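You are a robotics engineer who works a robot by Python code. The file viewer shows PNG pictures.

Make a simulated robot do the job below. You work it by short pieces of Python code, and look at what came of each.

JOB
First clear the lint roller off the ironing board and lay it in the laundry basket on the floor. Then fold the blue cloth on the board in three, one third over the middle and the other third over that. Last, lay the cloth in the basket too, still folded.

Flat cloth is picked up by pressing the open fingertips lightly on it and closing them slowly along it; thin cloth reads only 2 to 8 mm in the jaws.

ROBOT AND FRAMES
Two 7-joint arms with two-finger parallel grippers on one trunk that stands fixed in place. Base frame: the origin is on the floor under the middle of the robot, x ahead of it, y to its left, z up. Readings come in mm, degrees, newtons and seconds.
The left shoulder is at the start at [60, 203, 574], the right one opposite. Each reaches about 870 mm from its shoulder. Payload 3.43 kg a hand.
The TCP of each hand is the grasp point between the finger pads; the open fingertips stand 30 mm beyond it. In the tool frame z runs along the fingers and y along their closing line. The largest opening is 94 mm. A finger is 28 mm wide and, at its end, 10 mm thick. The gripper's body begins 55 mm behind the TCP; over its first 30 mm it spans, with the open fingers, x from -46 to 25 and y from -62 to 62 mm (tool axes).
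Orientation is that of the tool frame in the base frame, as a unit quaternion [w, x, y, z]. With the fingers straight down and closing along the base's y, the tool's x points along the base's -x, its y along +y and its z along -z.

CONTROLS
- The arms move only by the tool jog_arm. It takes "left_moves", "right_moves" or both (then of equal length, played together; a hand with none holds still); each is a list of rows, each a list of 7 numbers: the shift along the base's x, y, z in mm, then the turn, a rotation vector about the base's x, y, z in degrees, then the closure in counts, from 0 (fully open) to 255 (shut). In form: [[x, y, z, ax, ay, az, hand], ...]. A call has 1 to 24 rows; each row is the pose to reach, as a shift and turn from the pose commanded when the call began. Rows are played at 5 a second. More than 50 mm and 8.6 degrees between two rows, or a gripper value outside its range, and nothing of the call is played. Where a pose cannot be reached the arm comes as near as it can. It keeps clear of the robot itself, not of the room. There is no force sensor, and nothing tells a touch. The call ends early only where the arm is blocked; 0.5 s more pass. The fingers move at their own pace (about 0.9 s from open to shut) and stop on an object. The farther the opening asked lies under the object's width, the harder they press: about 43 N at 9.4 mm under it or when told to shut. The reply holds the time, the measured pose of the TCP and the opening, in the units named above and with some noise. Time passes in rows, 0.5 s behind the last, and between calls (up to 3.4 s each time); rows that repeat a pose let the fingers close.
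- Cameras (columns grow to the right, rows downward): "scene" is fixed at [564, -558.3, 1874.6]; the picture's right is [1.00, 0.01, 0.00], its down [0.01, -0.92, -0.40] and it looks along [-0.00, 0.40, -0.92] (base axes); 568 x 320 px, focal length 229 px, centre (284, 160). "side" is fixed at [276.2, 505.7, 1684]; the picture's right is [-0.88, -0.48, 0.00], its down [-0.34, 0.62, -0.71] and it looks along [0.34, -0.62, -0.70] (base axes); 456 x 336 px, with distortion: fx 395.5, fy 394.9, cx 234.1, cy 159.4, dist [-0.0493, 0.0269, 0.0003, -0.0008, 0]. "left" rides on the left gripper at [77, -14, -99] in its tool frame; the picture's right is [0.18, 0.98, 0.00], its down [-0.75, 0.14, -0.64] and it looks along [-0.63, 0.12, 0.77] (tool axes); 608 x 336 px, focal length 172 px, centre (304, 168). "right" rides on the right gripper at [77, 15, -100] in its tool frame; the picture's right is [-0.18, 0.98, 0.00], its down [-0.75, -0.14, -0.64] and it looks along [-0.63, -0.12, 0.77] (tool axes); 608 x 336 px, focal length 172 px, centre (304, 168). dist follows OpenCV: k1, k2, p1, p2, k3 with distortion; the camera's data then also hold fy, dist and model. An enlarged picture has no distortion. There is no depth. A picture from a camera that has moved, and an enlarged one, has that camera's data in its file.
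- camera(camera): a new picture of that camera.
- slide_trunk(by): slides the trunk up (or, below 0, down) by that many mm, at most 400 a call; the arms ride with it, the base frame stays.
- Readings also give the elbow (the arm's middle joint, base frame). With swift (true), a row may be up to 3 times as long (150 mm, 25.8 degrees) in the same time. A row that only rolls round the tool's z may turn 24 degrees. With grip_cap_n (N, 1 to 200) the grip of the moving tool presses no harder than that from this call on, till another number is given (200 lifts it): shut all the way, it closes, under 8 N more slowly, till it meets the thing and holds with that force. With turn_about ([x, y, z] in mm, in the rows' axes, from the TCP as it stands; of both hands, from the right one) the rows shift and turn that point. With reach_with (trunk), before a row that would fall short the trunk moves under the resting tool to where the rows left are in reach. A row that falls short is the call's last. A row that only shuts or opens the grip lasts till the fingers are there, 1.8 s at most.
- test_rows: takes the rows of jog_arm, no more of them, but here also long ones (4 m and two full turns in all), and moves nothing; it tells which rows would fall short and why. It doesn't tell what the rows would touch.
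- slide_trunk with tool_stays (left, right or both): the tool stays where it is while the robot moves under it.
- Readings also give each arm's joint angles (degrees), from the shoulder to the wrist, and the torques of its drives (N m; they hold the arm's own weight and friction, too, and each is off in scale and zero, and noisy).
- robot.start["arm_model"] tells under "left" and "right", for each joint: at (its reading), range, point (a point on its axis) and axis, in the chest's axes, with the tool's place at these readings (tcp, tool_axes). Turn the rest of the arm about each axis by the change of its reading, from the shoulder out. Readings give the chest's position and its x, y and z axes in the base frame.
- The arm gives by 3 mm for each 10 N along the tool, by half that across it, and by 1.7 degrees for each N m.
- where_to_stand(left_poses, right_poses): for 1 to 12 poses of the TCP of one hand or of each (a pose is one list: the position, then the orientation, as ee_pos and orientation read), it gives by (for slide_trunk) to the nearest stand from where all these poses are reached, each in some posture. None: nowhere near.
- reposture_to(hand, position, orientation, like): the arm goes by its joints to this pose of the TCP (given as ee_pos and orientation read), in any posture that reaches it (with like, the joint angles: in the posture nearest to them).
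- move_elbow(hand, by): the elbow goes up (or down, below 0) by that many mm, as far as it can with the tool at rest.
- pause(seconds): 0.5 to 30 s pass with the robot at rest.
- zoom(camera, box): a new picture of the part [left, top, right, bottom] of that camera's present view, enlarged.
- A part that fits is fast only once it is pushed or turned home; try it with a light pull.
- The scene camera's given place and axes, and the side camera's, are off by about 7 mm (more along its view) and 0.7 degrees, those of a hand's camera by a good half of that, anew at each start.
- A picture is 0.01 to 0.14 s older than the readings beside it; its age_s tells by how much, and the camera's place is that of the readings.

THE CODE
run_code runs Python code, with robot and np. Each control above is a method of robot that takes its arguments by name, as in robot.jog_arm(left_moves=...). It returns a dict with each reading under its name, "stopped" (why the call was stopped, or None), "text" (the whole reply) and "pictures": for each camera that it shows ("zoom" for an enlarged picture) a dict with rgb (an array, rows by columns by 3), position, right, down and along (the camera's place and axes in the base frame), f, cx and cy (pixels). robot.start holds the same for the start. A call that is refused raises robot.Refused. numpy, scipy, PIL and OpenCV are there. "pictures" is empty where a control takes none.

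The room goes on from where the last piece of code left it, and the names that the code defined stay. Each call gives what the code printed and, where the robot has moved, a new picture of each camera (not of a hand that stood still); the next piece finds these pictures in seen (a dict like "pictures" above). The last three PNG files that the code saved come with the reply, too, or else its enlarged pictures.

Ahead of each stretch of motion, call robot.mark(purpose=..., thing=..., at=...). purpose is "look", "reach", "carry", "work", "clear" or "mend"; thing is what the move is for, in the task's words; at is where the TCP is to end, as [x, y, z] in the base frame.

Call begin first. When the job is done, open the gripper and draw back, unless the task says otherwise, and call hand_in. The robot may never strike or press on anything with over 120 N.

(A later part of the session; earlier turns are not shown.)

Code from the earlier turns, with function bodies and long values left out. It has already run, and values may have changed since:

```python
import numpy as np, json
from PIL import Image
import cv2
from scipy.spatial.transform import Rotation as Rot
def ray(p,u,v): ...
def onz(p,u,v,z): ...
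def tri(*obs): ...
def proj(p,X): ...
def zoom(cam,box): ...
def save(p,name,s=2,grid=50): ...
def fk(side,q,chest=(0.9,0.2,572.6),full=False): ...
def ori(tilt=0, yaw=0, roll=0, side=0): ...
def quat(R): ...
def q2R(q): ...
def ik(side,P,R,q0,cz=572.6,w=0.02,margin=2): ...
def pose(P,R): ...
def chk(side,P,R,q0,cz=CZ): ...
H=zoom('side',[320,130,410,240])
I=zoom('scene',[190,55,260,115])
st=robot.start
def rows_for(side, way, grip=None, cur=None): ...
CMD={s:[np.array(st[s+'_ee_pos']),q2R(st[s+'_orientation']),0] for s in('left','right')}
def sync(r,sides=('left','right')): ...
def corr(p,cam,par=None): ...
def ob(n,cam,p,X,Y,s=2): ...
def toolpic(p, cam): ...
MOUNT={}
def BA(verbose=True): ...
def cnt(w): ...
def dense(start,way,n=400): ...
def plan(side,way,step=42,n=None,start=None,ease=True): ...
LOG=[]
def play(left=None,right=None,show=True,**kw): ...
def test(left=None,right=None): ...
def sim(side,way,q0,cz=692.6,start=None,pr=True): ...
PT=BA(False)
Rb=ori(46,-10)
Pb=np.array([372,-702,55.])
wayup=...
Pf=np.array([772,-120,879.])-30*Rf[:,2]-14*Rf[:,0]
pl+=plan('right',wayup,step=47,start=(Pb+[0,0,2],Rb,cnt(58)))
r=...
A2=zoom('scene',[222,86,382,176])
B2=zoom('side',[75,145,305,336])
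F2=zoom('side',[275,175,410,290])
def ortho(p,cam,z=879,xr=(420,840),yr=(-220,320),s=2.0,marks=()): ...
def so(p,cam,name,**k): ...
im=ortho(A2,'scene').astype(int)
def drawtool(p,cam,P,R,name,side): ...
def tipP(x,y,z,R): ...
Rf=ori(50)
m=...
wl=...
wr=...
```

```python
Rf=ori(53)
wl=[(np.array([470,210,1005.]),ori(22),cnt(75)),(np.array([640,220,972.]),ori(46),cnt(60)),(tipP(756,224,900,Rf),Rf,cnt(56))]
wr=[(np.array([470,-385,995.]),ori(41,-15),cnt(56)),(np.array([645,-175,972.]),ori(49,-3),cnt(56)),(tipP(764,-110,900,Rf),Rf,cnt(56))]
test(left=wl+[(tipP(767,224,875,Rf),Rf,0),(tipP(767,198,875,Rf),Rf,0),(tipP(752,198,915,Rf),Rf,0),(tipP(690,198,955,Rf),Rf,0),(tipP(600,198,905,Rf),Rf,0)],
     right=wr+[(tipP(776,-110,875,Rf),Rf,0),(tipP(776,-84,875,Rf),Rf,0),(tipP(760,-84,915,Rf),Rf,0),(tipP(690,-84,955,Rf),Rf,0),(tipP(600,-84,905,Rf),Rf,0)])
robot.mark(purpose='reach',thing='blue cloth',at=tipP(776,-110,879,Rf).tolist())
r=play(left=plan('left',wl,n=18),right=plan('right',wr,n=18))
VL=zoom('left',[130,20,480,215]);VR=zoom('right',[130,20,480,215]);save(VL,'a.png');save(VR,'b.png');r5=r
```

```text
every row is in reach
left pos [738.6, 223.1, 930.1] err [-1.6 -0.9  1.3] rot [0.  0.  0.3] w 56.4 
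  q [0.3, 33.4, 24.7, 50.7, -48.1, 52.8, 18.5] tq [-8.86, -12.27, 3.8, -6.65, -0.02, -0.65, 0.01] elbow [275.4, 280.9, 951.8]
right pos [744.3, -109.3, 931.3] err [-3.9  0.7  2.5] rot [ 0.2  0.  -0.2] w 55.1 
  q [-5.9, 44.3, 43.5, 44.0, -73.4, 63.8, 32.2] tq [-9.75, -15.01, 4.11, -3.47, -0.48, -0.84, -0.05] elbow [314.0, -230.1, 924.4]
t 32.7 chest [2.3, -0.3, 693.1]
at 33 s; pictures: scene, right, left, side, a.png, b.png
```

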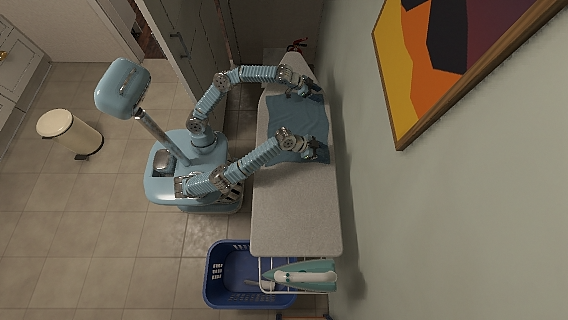

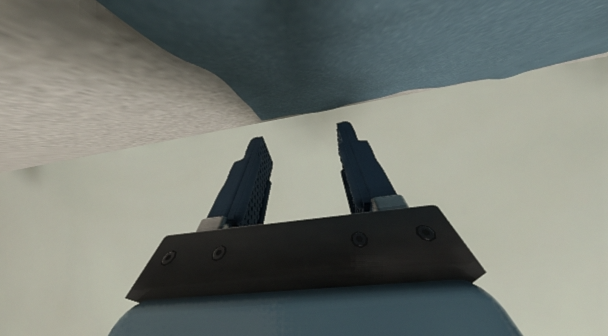

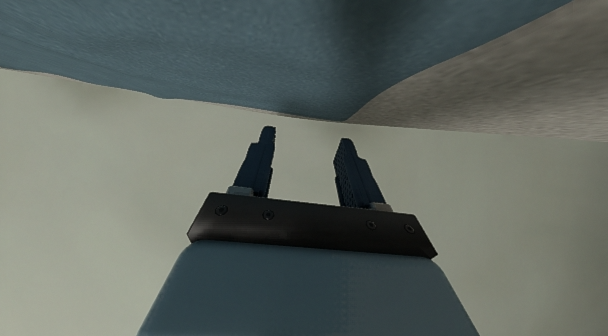

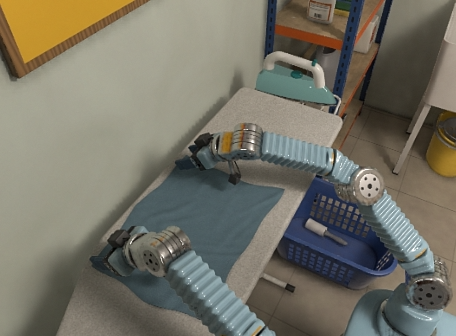

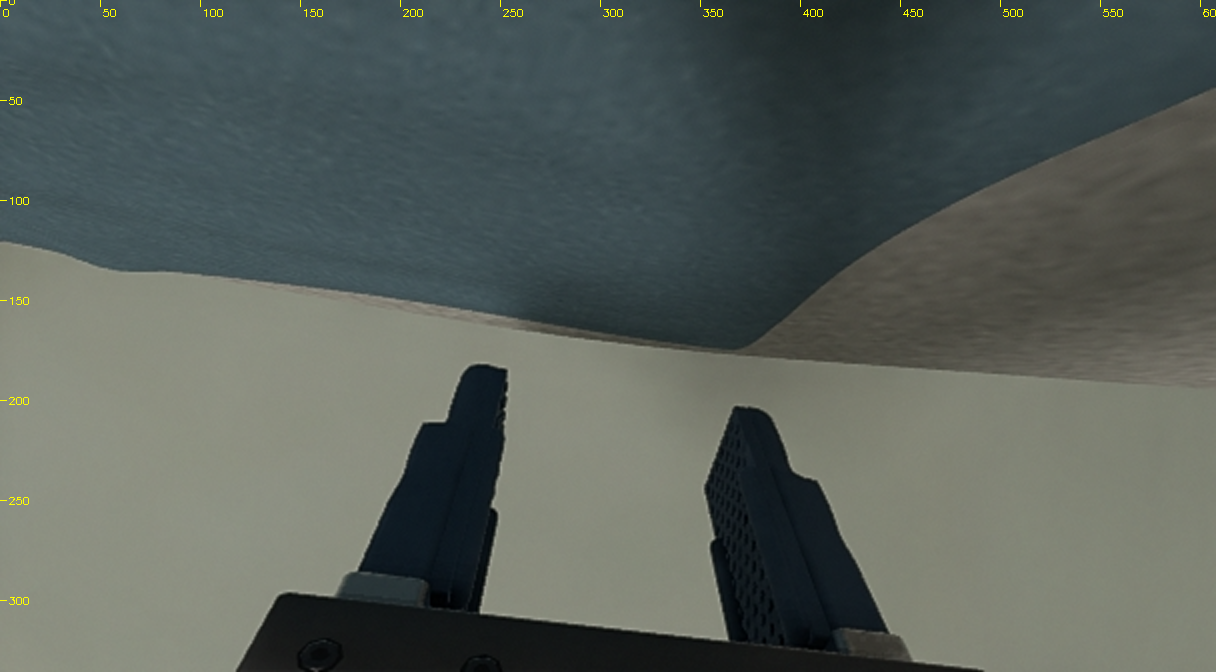

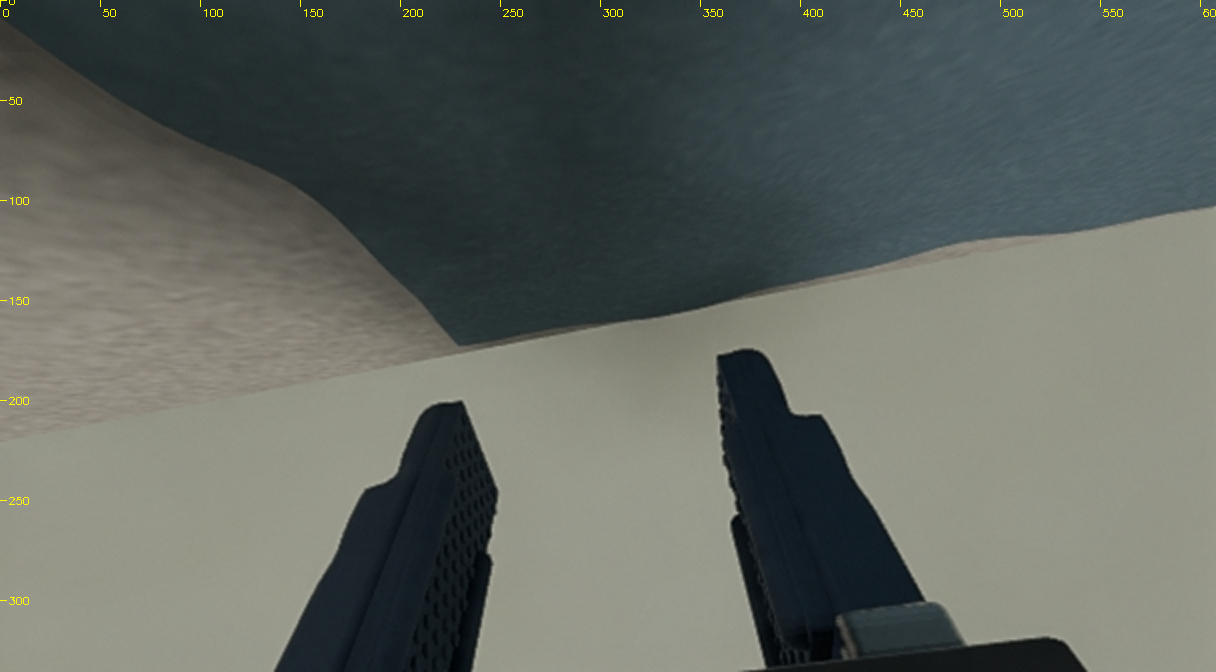

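```python
for s,V,X,Y,n in(('left',VL,742,349,'farL'),('right',VR,459,345,'farR')):
    q=corr(V,s);o,d=ray(q,X/2,Y/2);print(n,o+d*(PT[n][0]-o[0])/d[0],PT[n])
    ob(n,s,V,X,Y)
def onx(q,u,v,x):
    o,d=ray(q,u,v);return o+d*(x-o[0])/d[0]
print('board far edge R',[onx(corr(VR,'right'),X/2,Y/2,806) for X,Y in((0,440),(400,365),(800,288))])
print('board far edge L',[onx(corr(VL,'left'),X/2,Y/2,806) for X,Y in((400,311),(260,283))])
for s,V,pts in(('left',VL,((507,370,-1),(734,407,1))),('right',VR,((462,401,-1),(718,355,1)))):
    P=np.array(r5[s+'_ee_pos']);R=q2R(r5[s+'_orientation']);w=r5[s+'_grip_width']
    for X,Y,sg in pts:
        W=P+R@np.array([13.5,sg*w/2,30]);print(s,W,onx(corr(V,s),X/2,Y/2,W[0]))
PT=BA()
```

```text
farL [781.6 260.1 879.6] [781.6 260.7 876.5]
farR [ 791.9 -144.9  880.9] [ 791.9 -146.3  879.2]
board far edge R [array([ 806. , -309.2,  878.7]), array([ 806. , -168.7,  879.5]), array([806. , -50. , 879.6])]
board far edge L [array([806. , 155.1, 879.8]), array([806. , 112.5, 878.5])]
left [754.5 195.  901.3] [754.5 194.8 901.4]
left [754.3 251.4 901.3] [754.3 251.7 901.5]
right [ 760.  -136.8  902.4] [ 760.  -136.1  901.8]
right [760.2 -81.7 902.6] [760.2 -79.8 902. ]
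scene [4.78, -2.34, 11.9, -0.25, 0.68, 0.07]
side [-5.82, 5.39, 3.02, 0.02, 0.03, -0.18]
left [-1.82, -2.98, -6.12, 0.1, -0.13, 0.35]
right [0.29, -5.1, 12.31, -0.1, 0.16, 0.49]
[ 479.6 -211.6  329.7   -0.    13.6   29.1] rms 0.6585311272701445 max 2.7969010251479176
bS0 [ 244.4 -794.4  175.4] [2.3 3.4 4. ]
bS8 [ 516.3 -793.9  176.5] [2.4 3.3 4.2]
bW [ 121.1 -665.1  173.2] [2.2 3.2 4.4]
farL [781.9 260.7 879.6] [2.3 1.1 1.2]
farR [ 792.6 -145.6  880.6] [1.8 0.7 1. ]
hole [ 590.2 -253.5  912.7] [1.6 1.5 1.3]
nearL [479.3 243.3 879.5] [1.7 1.7 2.4]
nearR [ 491.6 -162.8  879.1] [1.3 1.  1.4]
rolN [ 695.  -276.6  904.4] [1.9 1.5 1.4]
at 33 s; pictures: none, as the robot has not moved
```

```python
def read(n=6):
    rs=[robot.camera(camera='side') for _ in range(n)];o={}
    if 'left_ee_pos' not in rs[0]: print(rs[0].keys());return None
    for s in('left','right'):
        o[s]=dict(P=np.mean([x[s+'_ee_pos'] for x in rs],0),R=Rot.from_matrix([q2R(x[s+'_orientation']) for x in rs]).mean().as_matrix(),tq=np.mean([x[s+'_joint torques'] for x in rs],0),q=np.mean([x[s+'_joint angles'] for x in rs],0),w=np.mean([x[s+'_grip_width'] for x in rs]),sd=np.std([x[s+'_ee_pos'] for x in rs],0))
    return o
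def tipof(o): return o['P']+o['R']@np.array([13.5,0,30])
o0=read()
if o0:
    for s in o0: print(s,o0[s]['P']-CMD[s][0],o0[s]['sd'],tipof(o0[s]),o0[s]['tq'])
```

```text
dict_keys(['stopped', 'text', 'taken', 'pictures'])
at 33 s; pictures: none, as the robot has not moved
```

```python
for s in('left','right'):
    print([robot.camera(camera=s)['pictures'][s]['position'] for _ in range(3)])
    print(s,[ (np.array(x[s+'_ee_pos'])).tolist() for x in LOG[-1:]], CMD[s][0])
def tipr(r,s): return np.array(r[s+'_ee_pos'])+q2R(r[s+'_orientation'])@np.array([13.5,0,30])
# take the standing offset into the commanded pose
CMD['left'][0]=CMD['left'][0]+[-1.2,-0.6,1.2];CMD['right'][0]=CMD['right'][0]+[-3.3,0.2,1.8]
g=cnt(56)
def both(ltips,rtips,gs,R=None,**kw):
    R=Rf if R is None else R
    return play(left=[(tipP(*t,R),R,a) for t,a in zip(ltips,gs)],right=[(tipP(*t,R),R,a) for t,a in zip(rtips,gs)],**kw)
r=both([(762,225,891),(766,226,884),(767,226,881),(767,226,879.5)],[(770,-110,891),(775,-110,884),(776,-110,881),(776,-110,879.5)],[g]*4)
print(tipr(r,'left'),tipr(r,'right'))
save(zoom('left',[200,70,420,192]),'a.png');save(zoom('right',[200,70,420,192]),'b.png')
```

```text
[array([613.2, 208.9, 929.1]), array([613.2, 208.9, 929.1]), array([613.2, 208.9, 929.1])]
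left [[738.6, 223.1, 930.1]] [740.2 224.  928.8]
[array([618.4, -93.1, 929.6]), array([618.4, -93.1, 929.6]), array([618.4, -93.1, 929.6])]
right [[744.3, -109.3, 931.3]] [ 748.2 -110.   928.8]
left pos [751.7, 226.4, 910.1] err [0.5 0.4 1.8] rot [-0.1 -0.1  0.2] w 56.4 
  q [1.1, 35.2, 24.0, 51.0, -48.3, 50.2, 18.7] tq [-8.77, -12.8, 3.4, -5.82, -0.07, -0.6, 0.12] elbow [284.0, 284.1, 942.4]
right pos [762.5, -110.4, 908.9] err [ 2.3 -0.4  0.6] rot [ 0.2 -0.3 -0.2] w 55.1 
  q [-5.3, 46.6, 42.4, 43.5, -73.9, 61.2, 32.4] tq [-8.32, -13.65, 3.33, -2.6, -0.19, -0.23, 0.03] elbow [323.3, -230.4, 913.6]
t 33.8 chest [2.1, -0.3, 693.2]
[767.6 226.4 881.3] [ 778.5 -110.3  880.2]
at 34 s; pictures: scene, right, left, side, a.png, b.png
```

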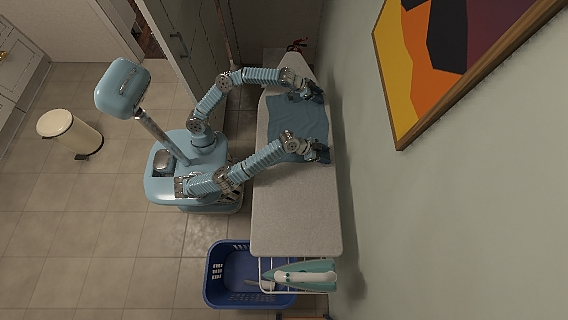

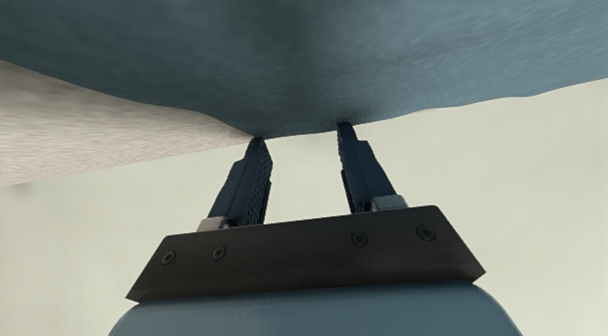

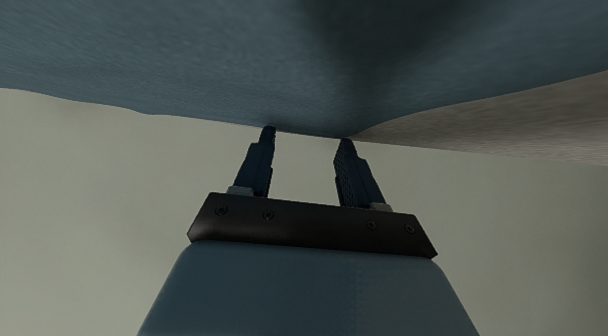

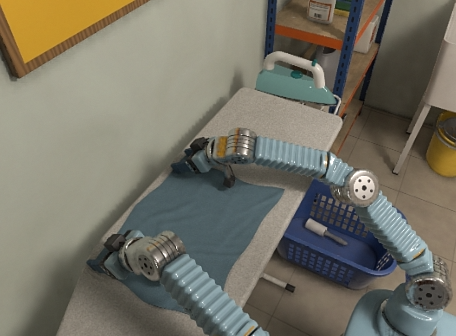

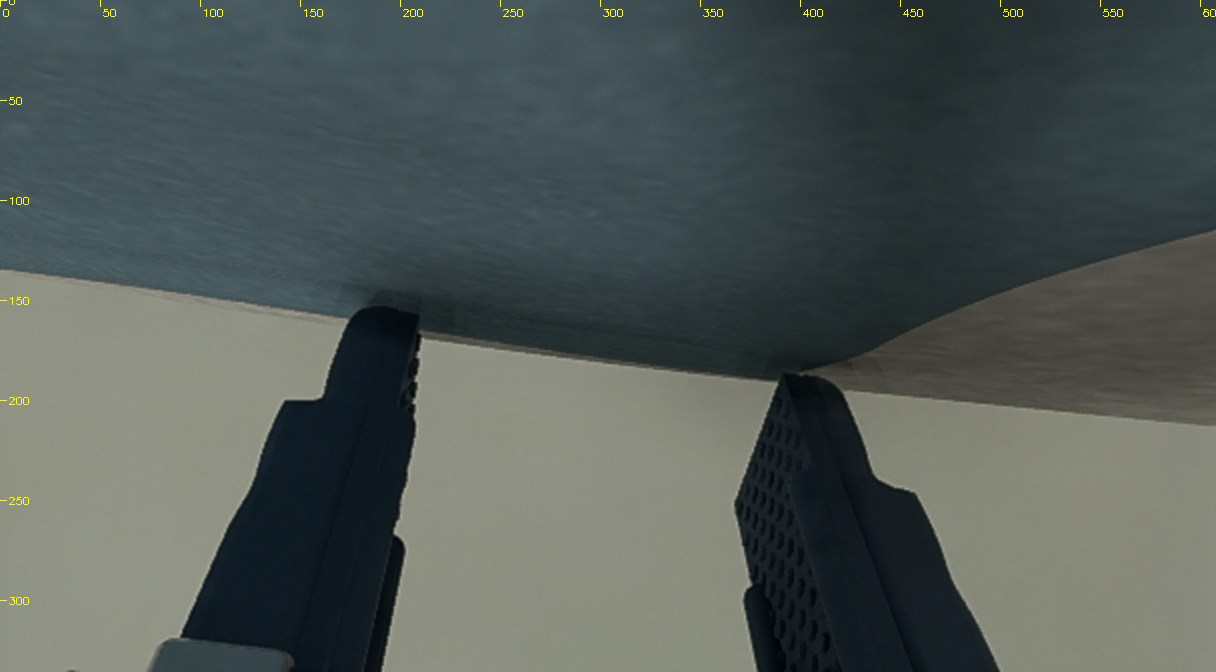

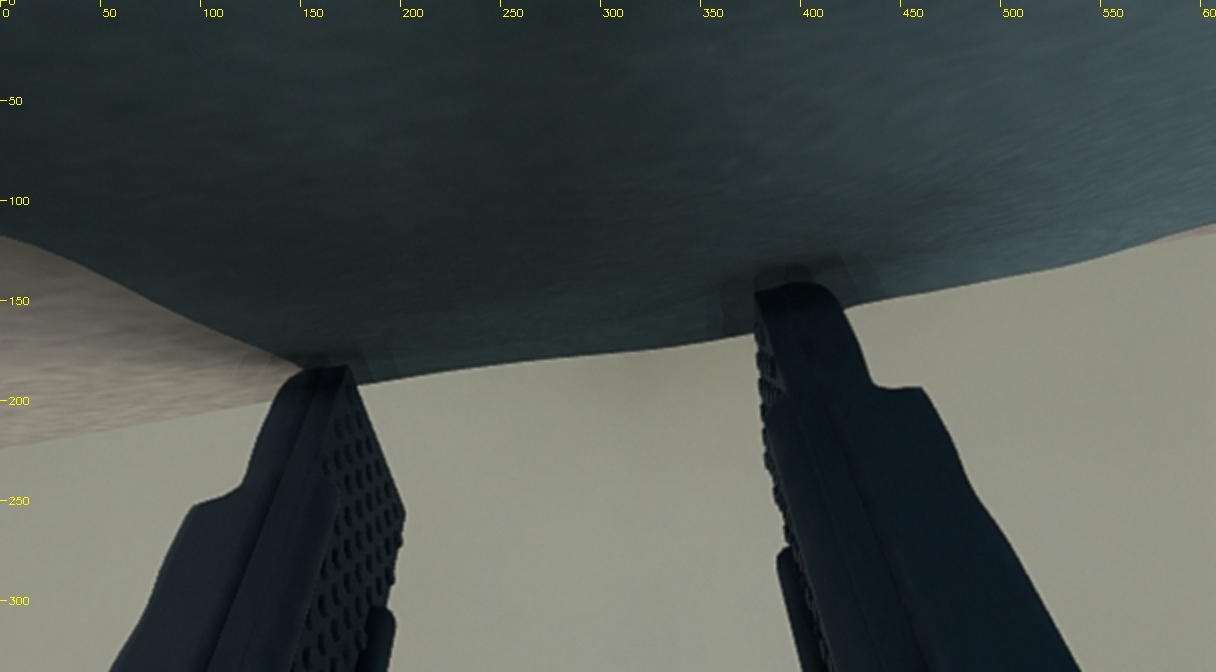

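```python
robot.mark(purpose='reach',thing='blue cloth',at=tipP(776,-85,878,Rf).tolist())
zl,zr=876.3,877.8
r=both([(767,225.5,zl)],[(775,-109.5,zr)],[g])
ws=np.linspace(56,0,9)[1:]
r=both([(767,225.5-min(25,(56-w)/2),zl) for w in ws],[(775,-109.5+min(25,(56-w)/2),zr) for w in ws],[cnt(w) for w in ws])
print(tipr(r,'left'),tipr(r,'right'))
save(zoom('left',[200,70,420,192]),'a.png');save(zoom('right',[200,70,420,192]),'b.png');save(zoom('side',[70,130,260,310]),'c.png')
```

```text
left pos [751.5, 226.2, 909.7] err [0.3 0.7 4.6] rot [ 0.1 -0.5  0.1] w 56.4 
  q [1.2, 35.0, 23.8, 51.8, -48.6, 49.4, 19.1] tq [-7.8, -9.52, 2.84, -2.75, 0.37, 0.68, 0.22] elbow [286.9, 283.3, 944.1]
right pos [759.6, -109.1, 908.4] err [0.4 0.4 1.8] rot [ 0.1 -0.5 -0.1] w 55.1 
  q [-4.9, 46.2, 42.3, 44.7, -74.1, 60.5, 33.1] tq [-7.28, -11.88, 2.73, -1.69, 0.28, 0.69, 0.07] elbow [323.2, -232.5, 916.7]
t 34.4 chest [1.8, -0.3, 693.4]
left pos [749.3, 202.0, 909.8] err [-1.9  1.5  4.7] rot [ 0.3 -0.5  0.3] w 4.5 
  q [-1.9, 35.2, 22.3, 52.7, -50.4, 49.6, 22.5] tq [-9.25, -9.84, 3.46, -4.01, 0.26, -0.18, 0.15] elbow [284.3, 272.8, 946.0]
right pos [758.2, -85.7, 909.9] err [-1.  -1.2  3.3] rot [ 0.2 -0.7 -0.2] w 3.2 
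  q [-8.2, 47.6, 41.0, 43.0, -74.9, 61.4, 34.6] tq [-9.2, -11.77, 3.34, -1.42, 0.44, -0.03, 0.0] elbow [328.1, -215.7, 914.8]
t 36.7 chest [1.1, 0.6, 692.8]
[765.4 202.2 881.1] [774.4 -85.6 881.3]
at 37 s; pictures: scene, right, left, side, a.png, b.png, c.png
```

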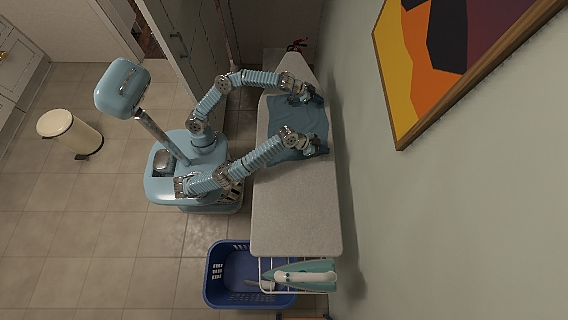

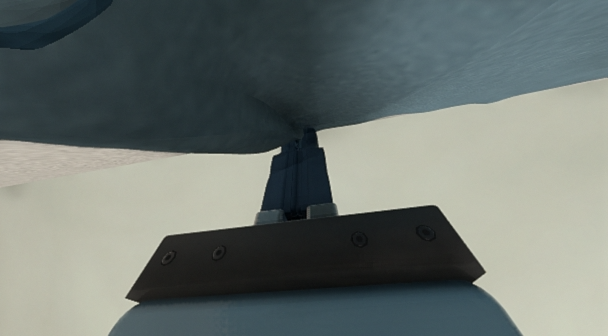

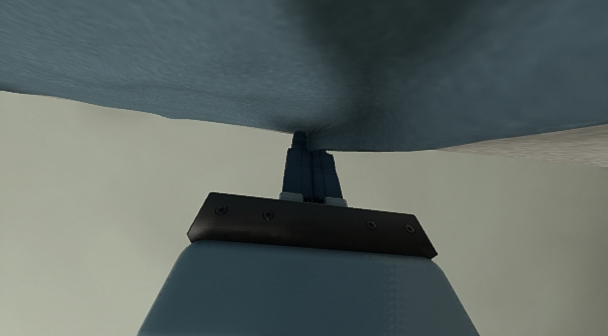

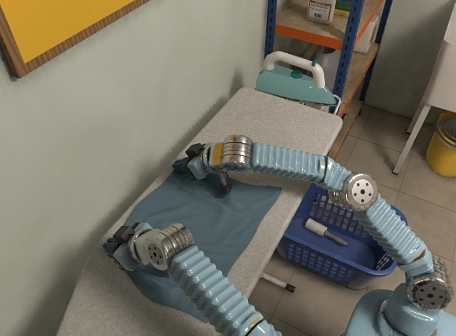

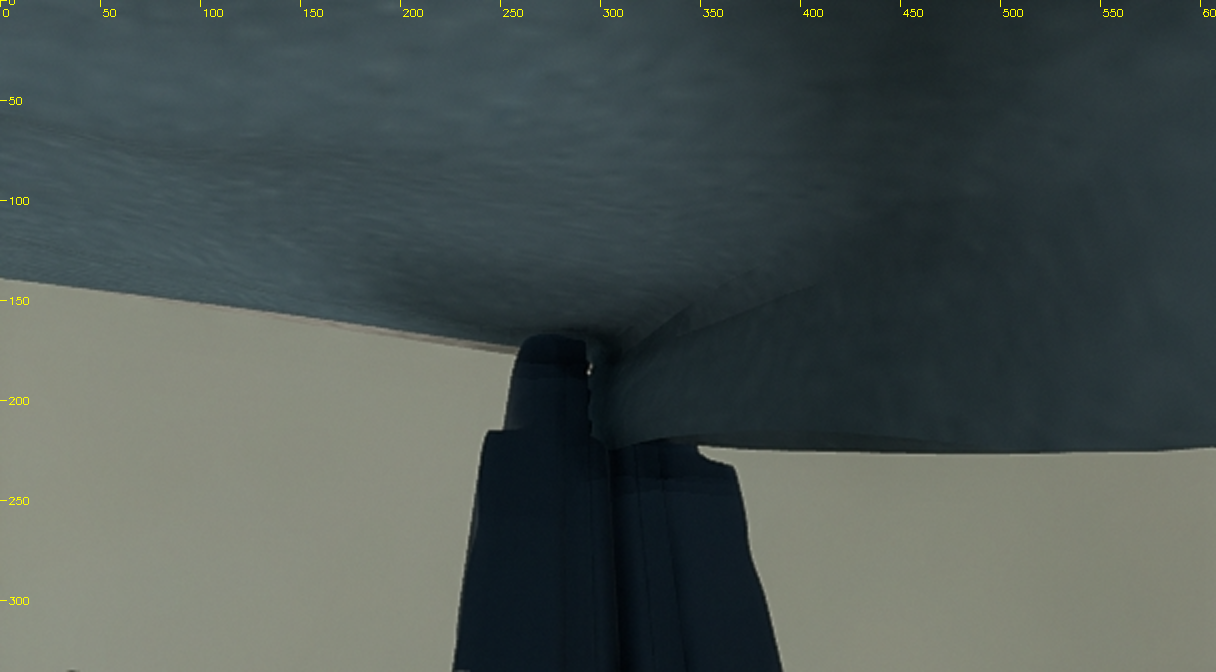

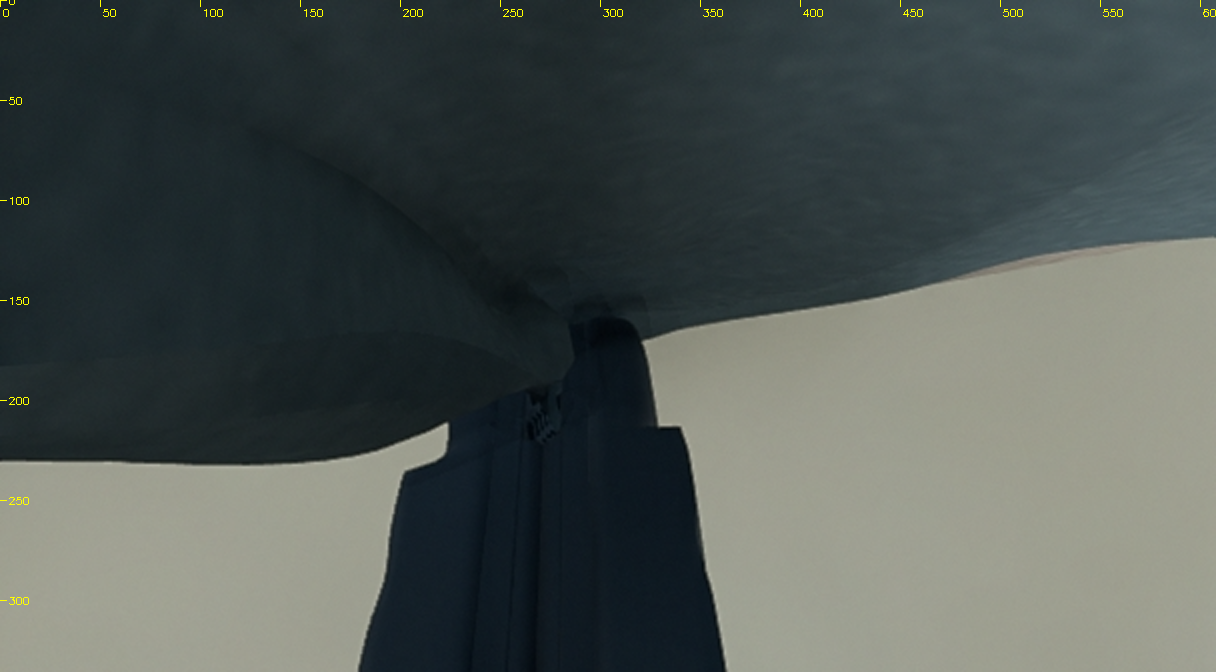

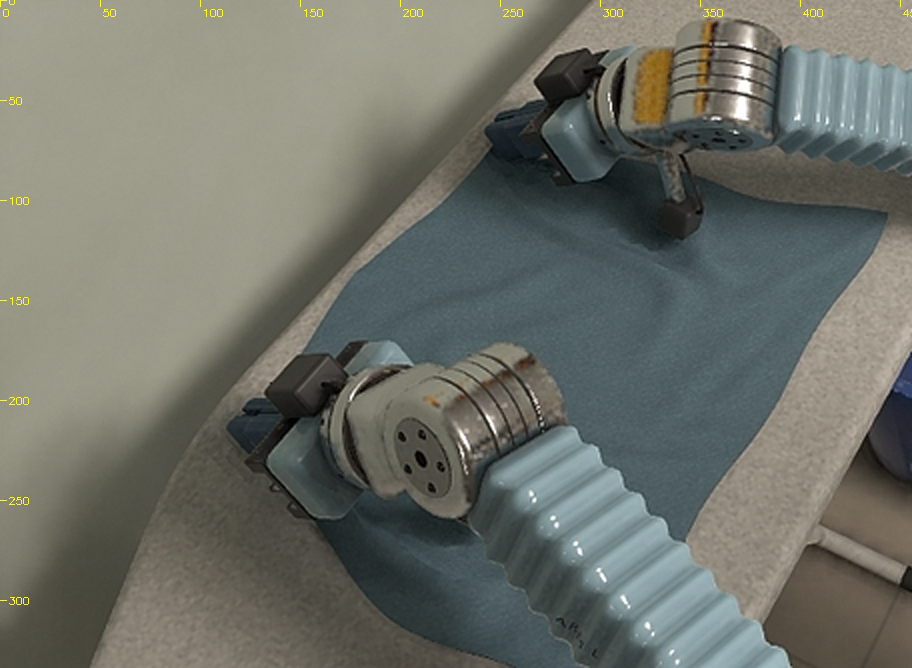

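```python
robot.mark(purpose='work',thing='blue cloth',at=tipP(620,-85,895,Rf).tolist())
arc=[(-3,888),(-10,904),(-21,921),(-36,936),(-55,947),(-76,952),(-97,951),(-113,946)]
r=both([(767+dx,200.5,z) for dx,z in arc],[(775+dx,-84.5,z) for dx,z in arc],[255]*len(arc))
def look(n=''):
    global A2,B2
    A2=zoom('scene',[236,84,366,176]);B2=zoom('side',[80,135,305,336]);save(A2,'a.png');save(B2,'b.png')
look()
```

```text
left pos [640.1, 201.5, 975.7] err [1.9 1.  0.9] rot [ 0.1 -0.1  0.1] w 4.4 
  q [-2.0, 15.7, 23.0, 71.1, -46.1, 52.7, 26.2] tq [-6.94, -8.92, 3.75, -7.19, -0.15, -0.61, 0.04] elbow [183.2, 296.2, 1004.6]
right pos [645.7, -82.6, 973.1] err [-0.5  1.9 -1.7] rot [ 0.2  0.  -0.2] w 3.2 
  q [-3.9, 28.7, 45.4, 65.7, -70.4, 66.4, 44.3] tq [-6.93, -12.33, 4.26, -4.41, -0.68, -0.79, -0.05] elbow [246.3, -263.9, 976.5]
t 39.5 chest [1.4, 0.6, 693.1]
at 40 s; pictures: scene, right, left, side, a.png, b.png
```

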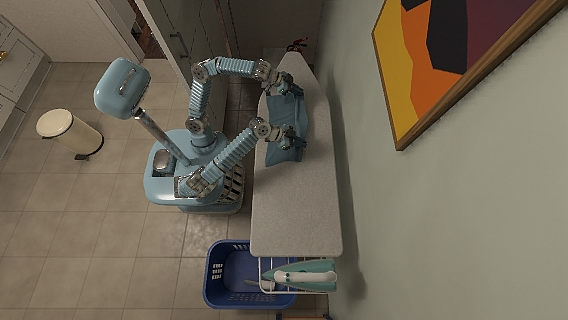

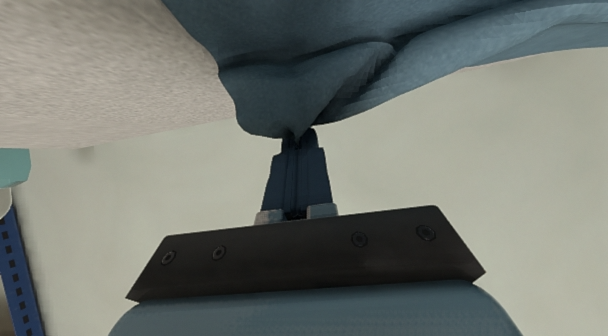

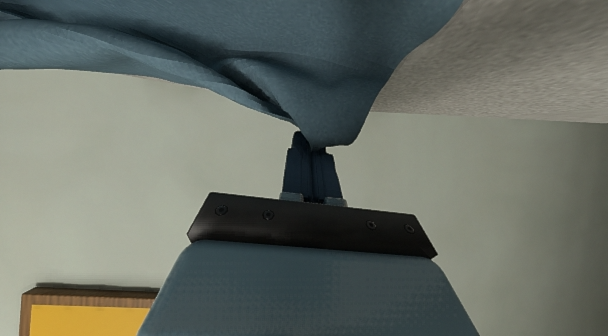

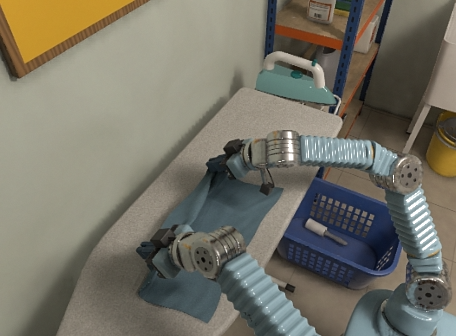

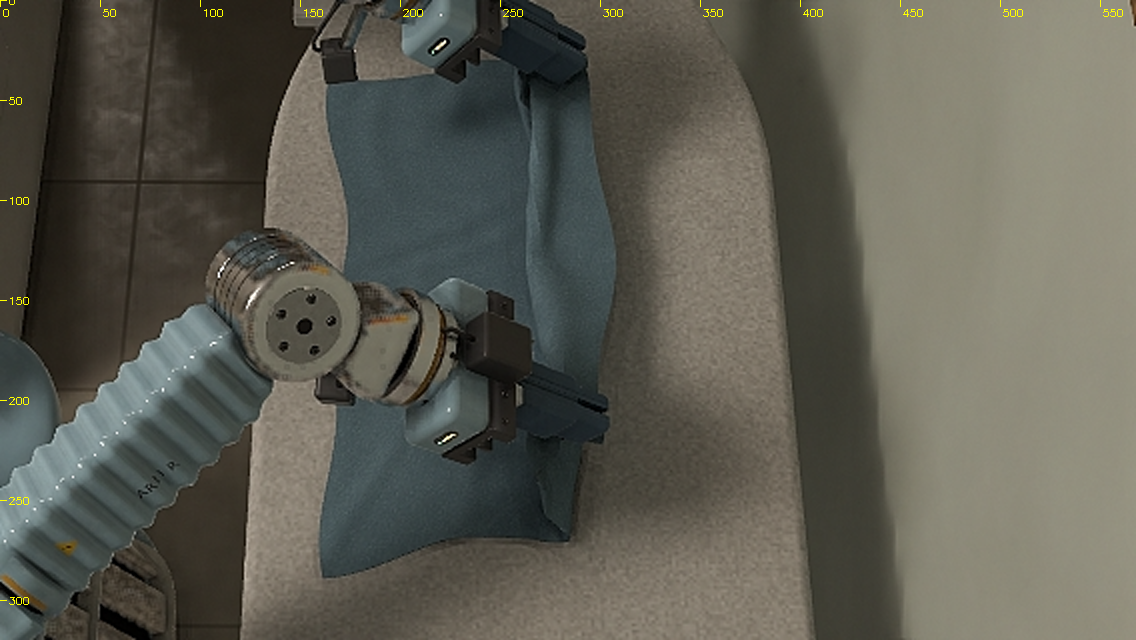

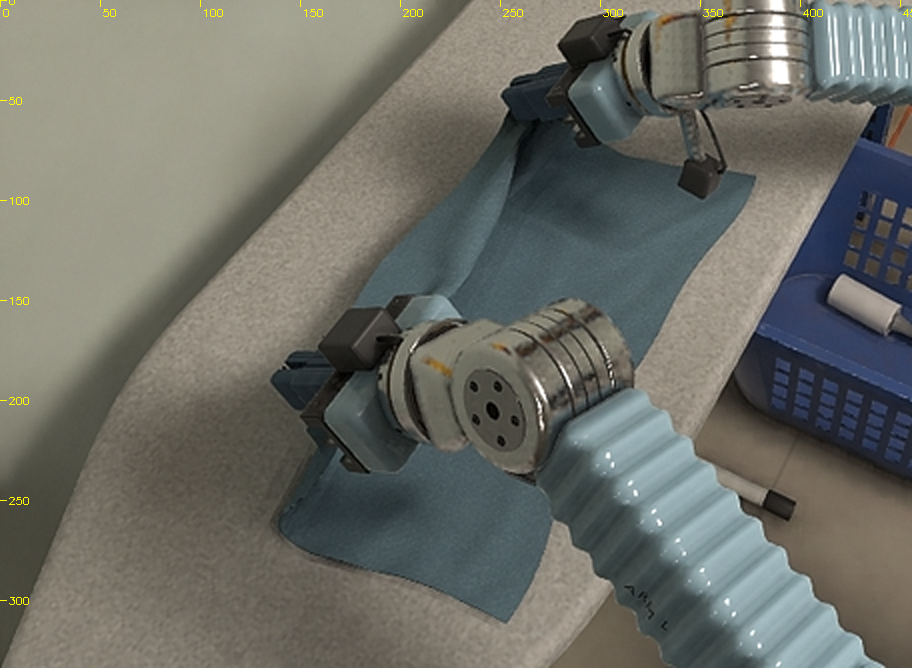

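```python
VL=zoom('left',[0,0,480,200]);VR=zoom('right',[140,0,608,200])
def sv(p,name,gain=1.6,flip=False,s=2):
    im=cv2.resize(np.clip(p['rgb'].astype(float)*gain,0,255).astype('u1'),None,fx=s,fy=s,interpolation=cv2.INTER_CUBIC)
    if flip: im=im[::-1,::-1]
    Image.fromarray(np.ascontiguousarray(im)).save(name)
sv(VL,'a.png',flip=True);sv(VR,'b.png',flip=True)
Z=zoom('scene',[262,90,332,168]);sv(Z,'c.png',s=3)
```

```text
at 40 s; pictures: a.png, b.png, c.png
```

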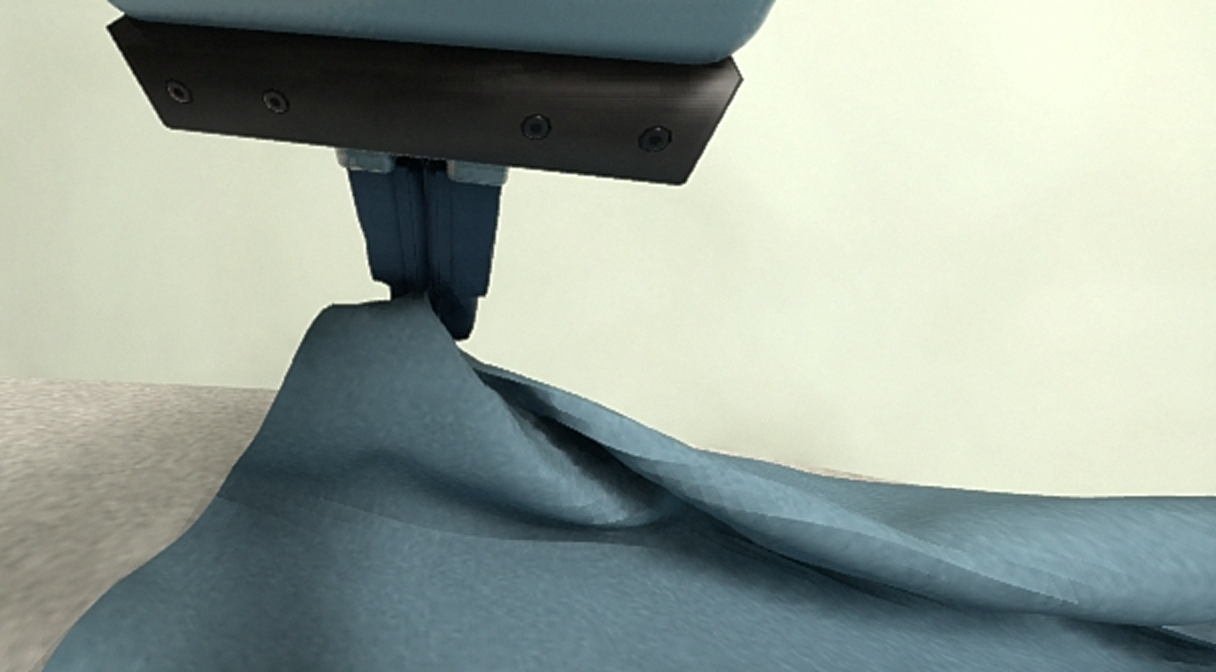

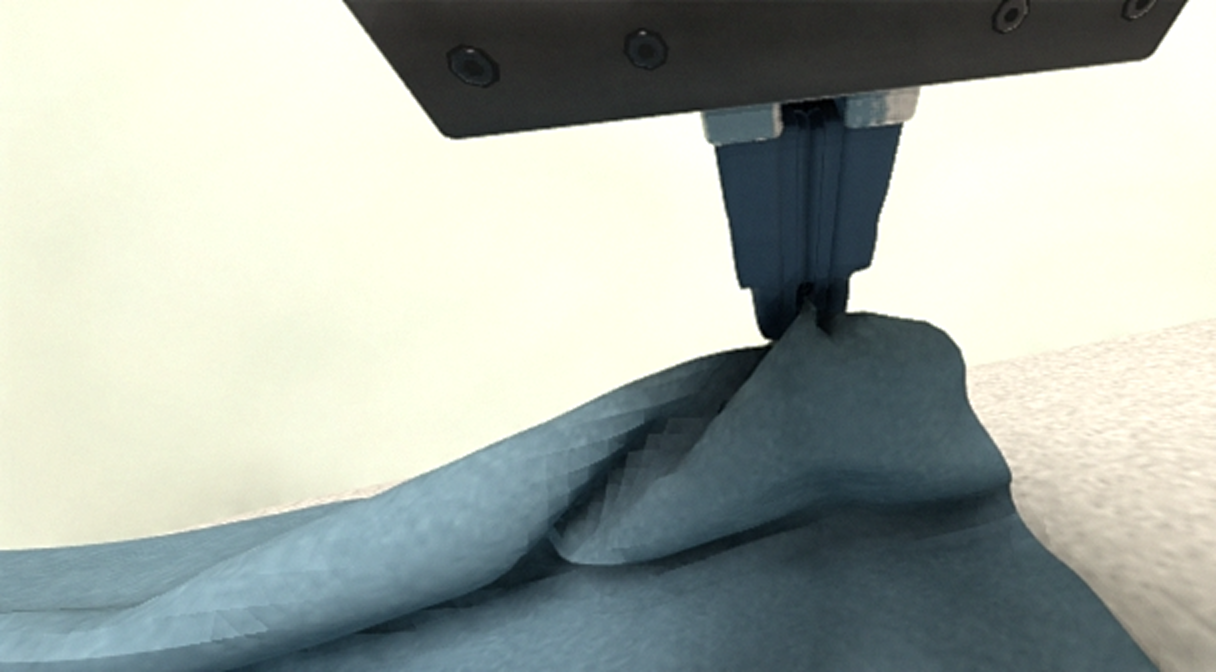

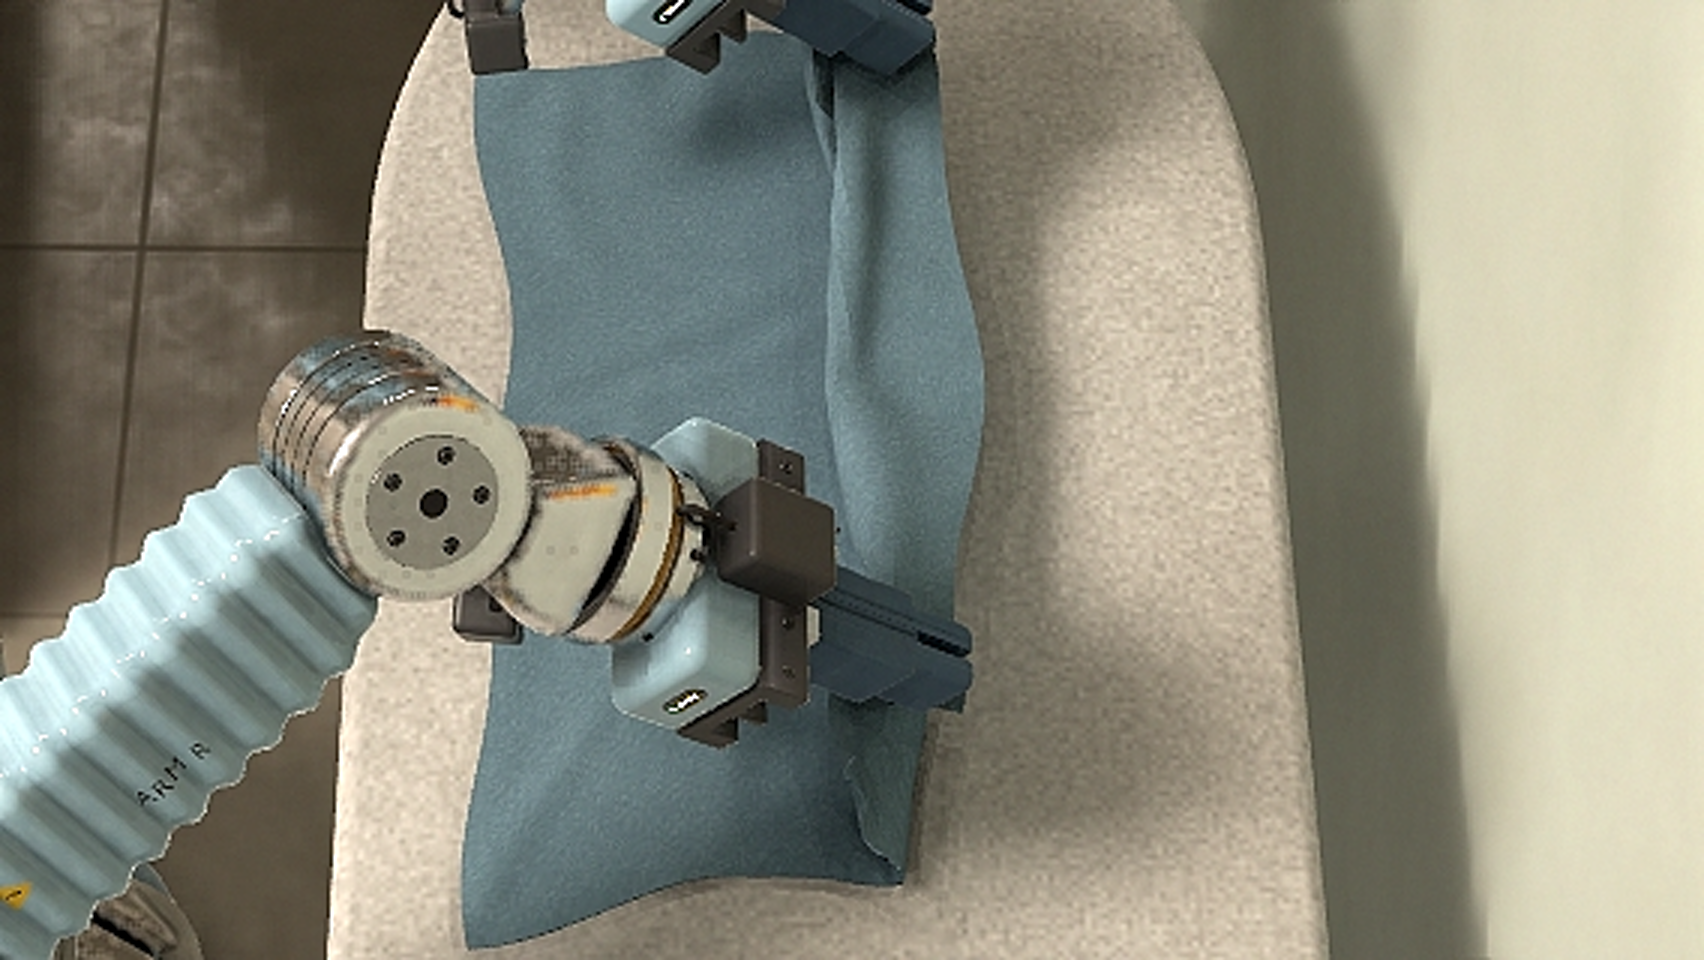

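```python
cz,cb=corr(Z,'scene'),corr(B2,'side');vl,vr=corr(VL,'left'),corr(VR,'right')
print('kink',tri((cz,985/3,375/3),(cb,385/2,262/2)))
print('fold base R',onz(cz,903/3,885/3,884),'L',onz(cb,279/2,530/2,884))
print('nearR',onz(cz,468/3,948/3,880),'nearL',onz(cb,511/2,623/2,880))
# silhouette of the held edge from the hand cameras, taken at x=680
for X,Y in((1200,497),(1000,495),(800,470),(600,400),(470,355)):
    print('L',onx(vl,(1216-X)/2,(672-Y)/2,675))
for X,Y in((0,550),(200,530),(380,492),(600,395),(760,348)):
    print('R',onx(vr,(1216-X)/2,(672-Y)/2,675))
for X,Y in((940,100),(950,230),(985,375),(970,520),(955,610)): print(onz(cz,X/3,Y/3,900))
print('R corner',onz(cz,962/3,710/3,944))
```

```text
kink (array([692.9,  71.4, 911.6]), [0.5, 0.5])
fold base R [ 657.3 -137.3  884. ] L [642.7 265.1 884. ]
nearR [ 493.8 -162.4  880. ] nearL [481.6 243.3 880. ]
L [675.  -46.3 929.5]
L [675.    9.  919.2]
L [675.   70.1 915.7]
L [675.  139.2 927.7]
L [675.  188.4 936.2]
R [675.  131.9 924.1]
R [675.   86.3 918.9]
R [675.   41.3 919.4]
R [675.  -21.4 934.6]
R [675.  -71.  939.7]
[681.  215.6 900. ]
[683.  149.5 900. ]
[694.8  79.2 900. ]
[686.4  12.  900. ]
[679.1 -28.1 900. ]
R corner [675.2 -93.2 944. ]
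at 40 s; pictures: none, as the robot has not moved
```

```python
robot.mark(purpose='mend',thing='blue cloth',at=tipP(725,-89,935,Rf).tolist())
arc=[(-104,949,1.5),(-88,950,3),(-72,946,4),(-58,939,4.5),(-50,934,4.5)]
r=both([(767+dx,200.5+s_,z) for dx,z,s_ in arc],[(775+dx,-84.5-s_,z) for dx,z,s_ in arc],[255]*len(arc))
def look():
    global Z,B2,VL,VR,cz,cb,vl,vr
    Z=zoom('scene',[245,88,365,170]);B2=zoom('side',[80,135,305,336]);VL=zoom('left',[0,0,480,200]);VR=zoom('right',[140,0,608,200])
    cz,cb=corr(Z,'scene'),corr(B2,'side');vl,vr=corr(VL,'left'),corr(VR,'right')
    so(Z,'scene','a.png',z=884);sv(B2,'b.png',1.3)
    im=np.vstack([np.clip(V['rgb'].astype(float)*1.6,0,255).astype('u1')[::-1,::-1] for V in(VL,VR)]);Image.fromarray(cv2.resize(im,None,fx=1.5,fy=1.5,interpolation=cv2.INTER_CUBIC)).save('c.png')
look()
```

```text
left pos [703.8, 205.3, 964.1] err [2.6 0.3 1.3] rot [ 0.1 -0.1 -0.1] w 4.5 
  q [-1.6, 27.7, 25.6, 55.5, -49.0, 55.6, 21.7] tq [-8.61, -11.83, 3.47, -6.46, -0.18, -0.75, 0.08] elbow [249.5, 281.1, 972.2]
right pos [709.5, -88.5, 961.4] err [ 0.3  0.5 -1.4] rot [ 0.3 -0.1  0.3] w 3.2 
  q [-8.2, 39.6, 42.7, 48.5, -72.3, 66.5, 35.5] tq [-8.33, -14.71, 3.8, -3.73, -0.63, -0.87, -0.03] elbow [294.2, -232.8, 945.4]
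t 41.2 chest [1.2, 0.3, 693.1]
at 41 s; pictures: scene, right, left, side, a.png, b.png, c.png
```

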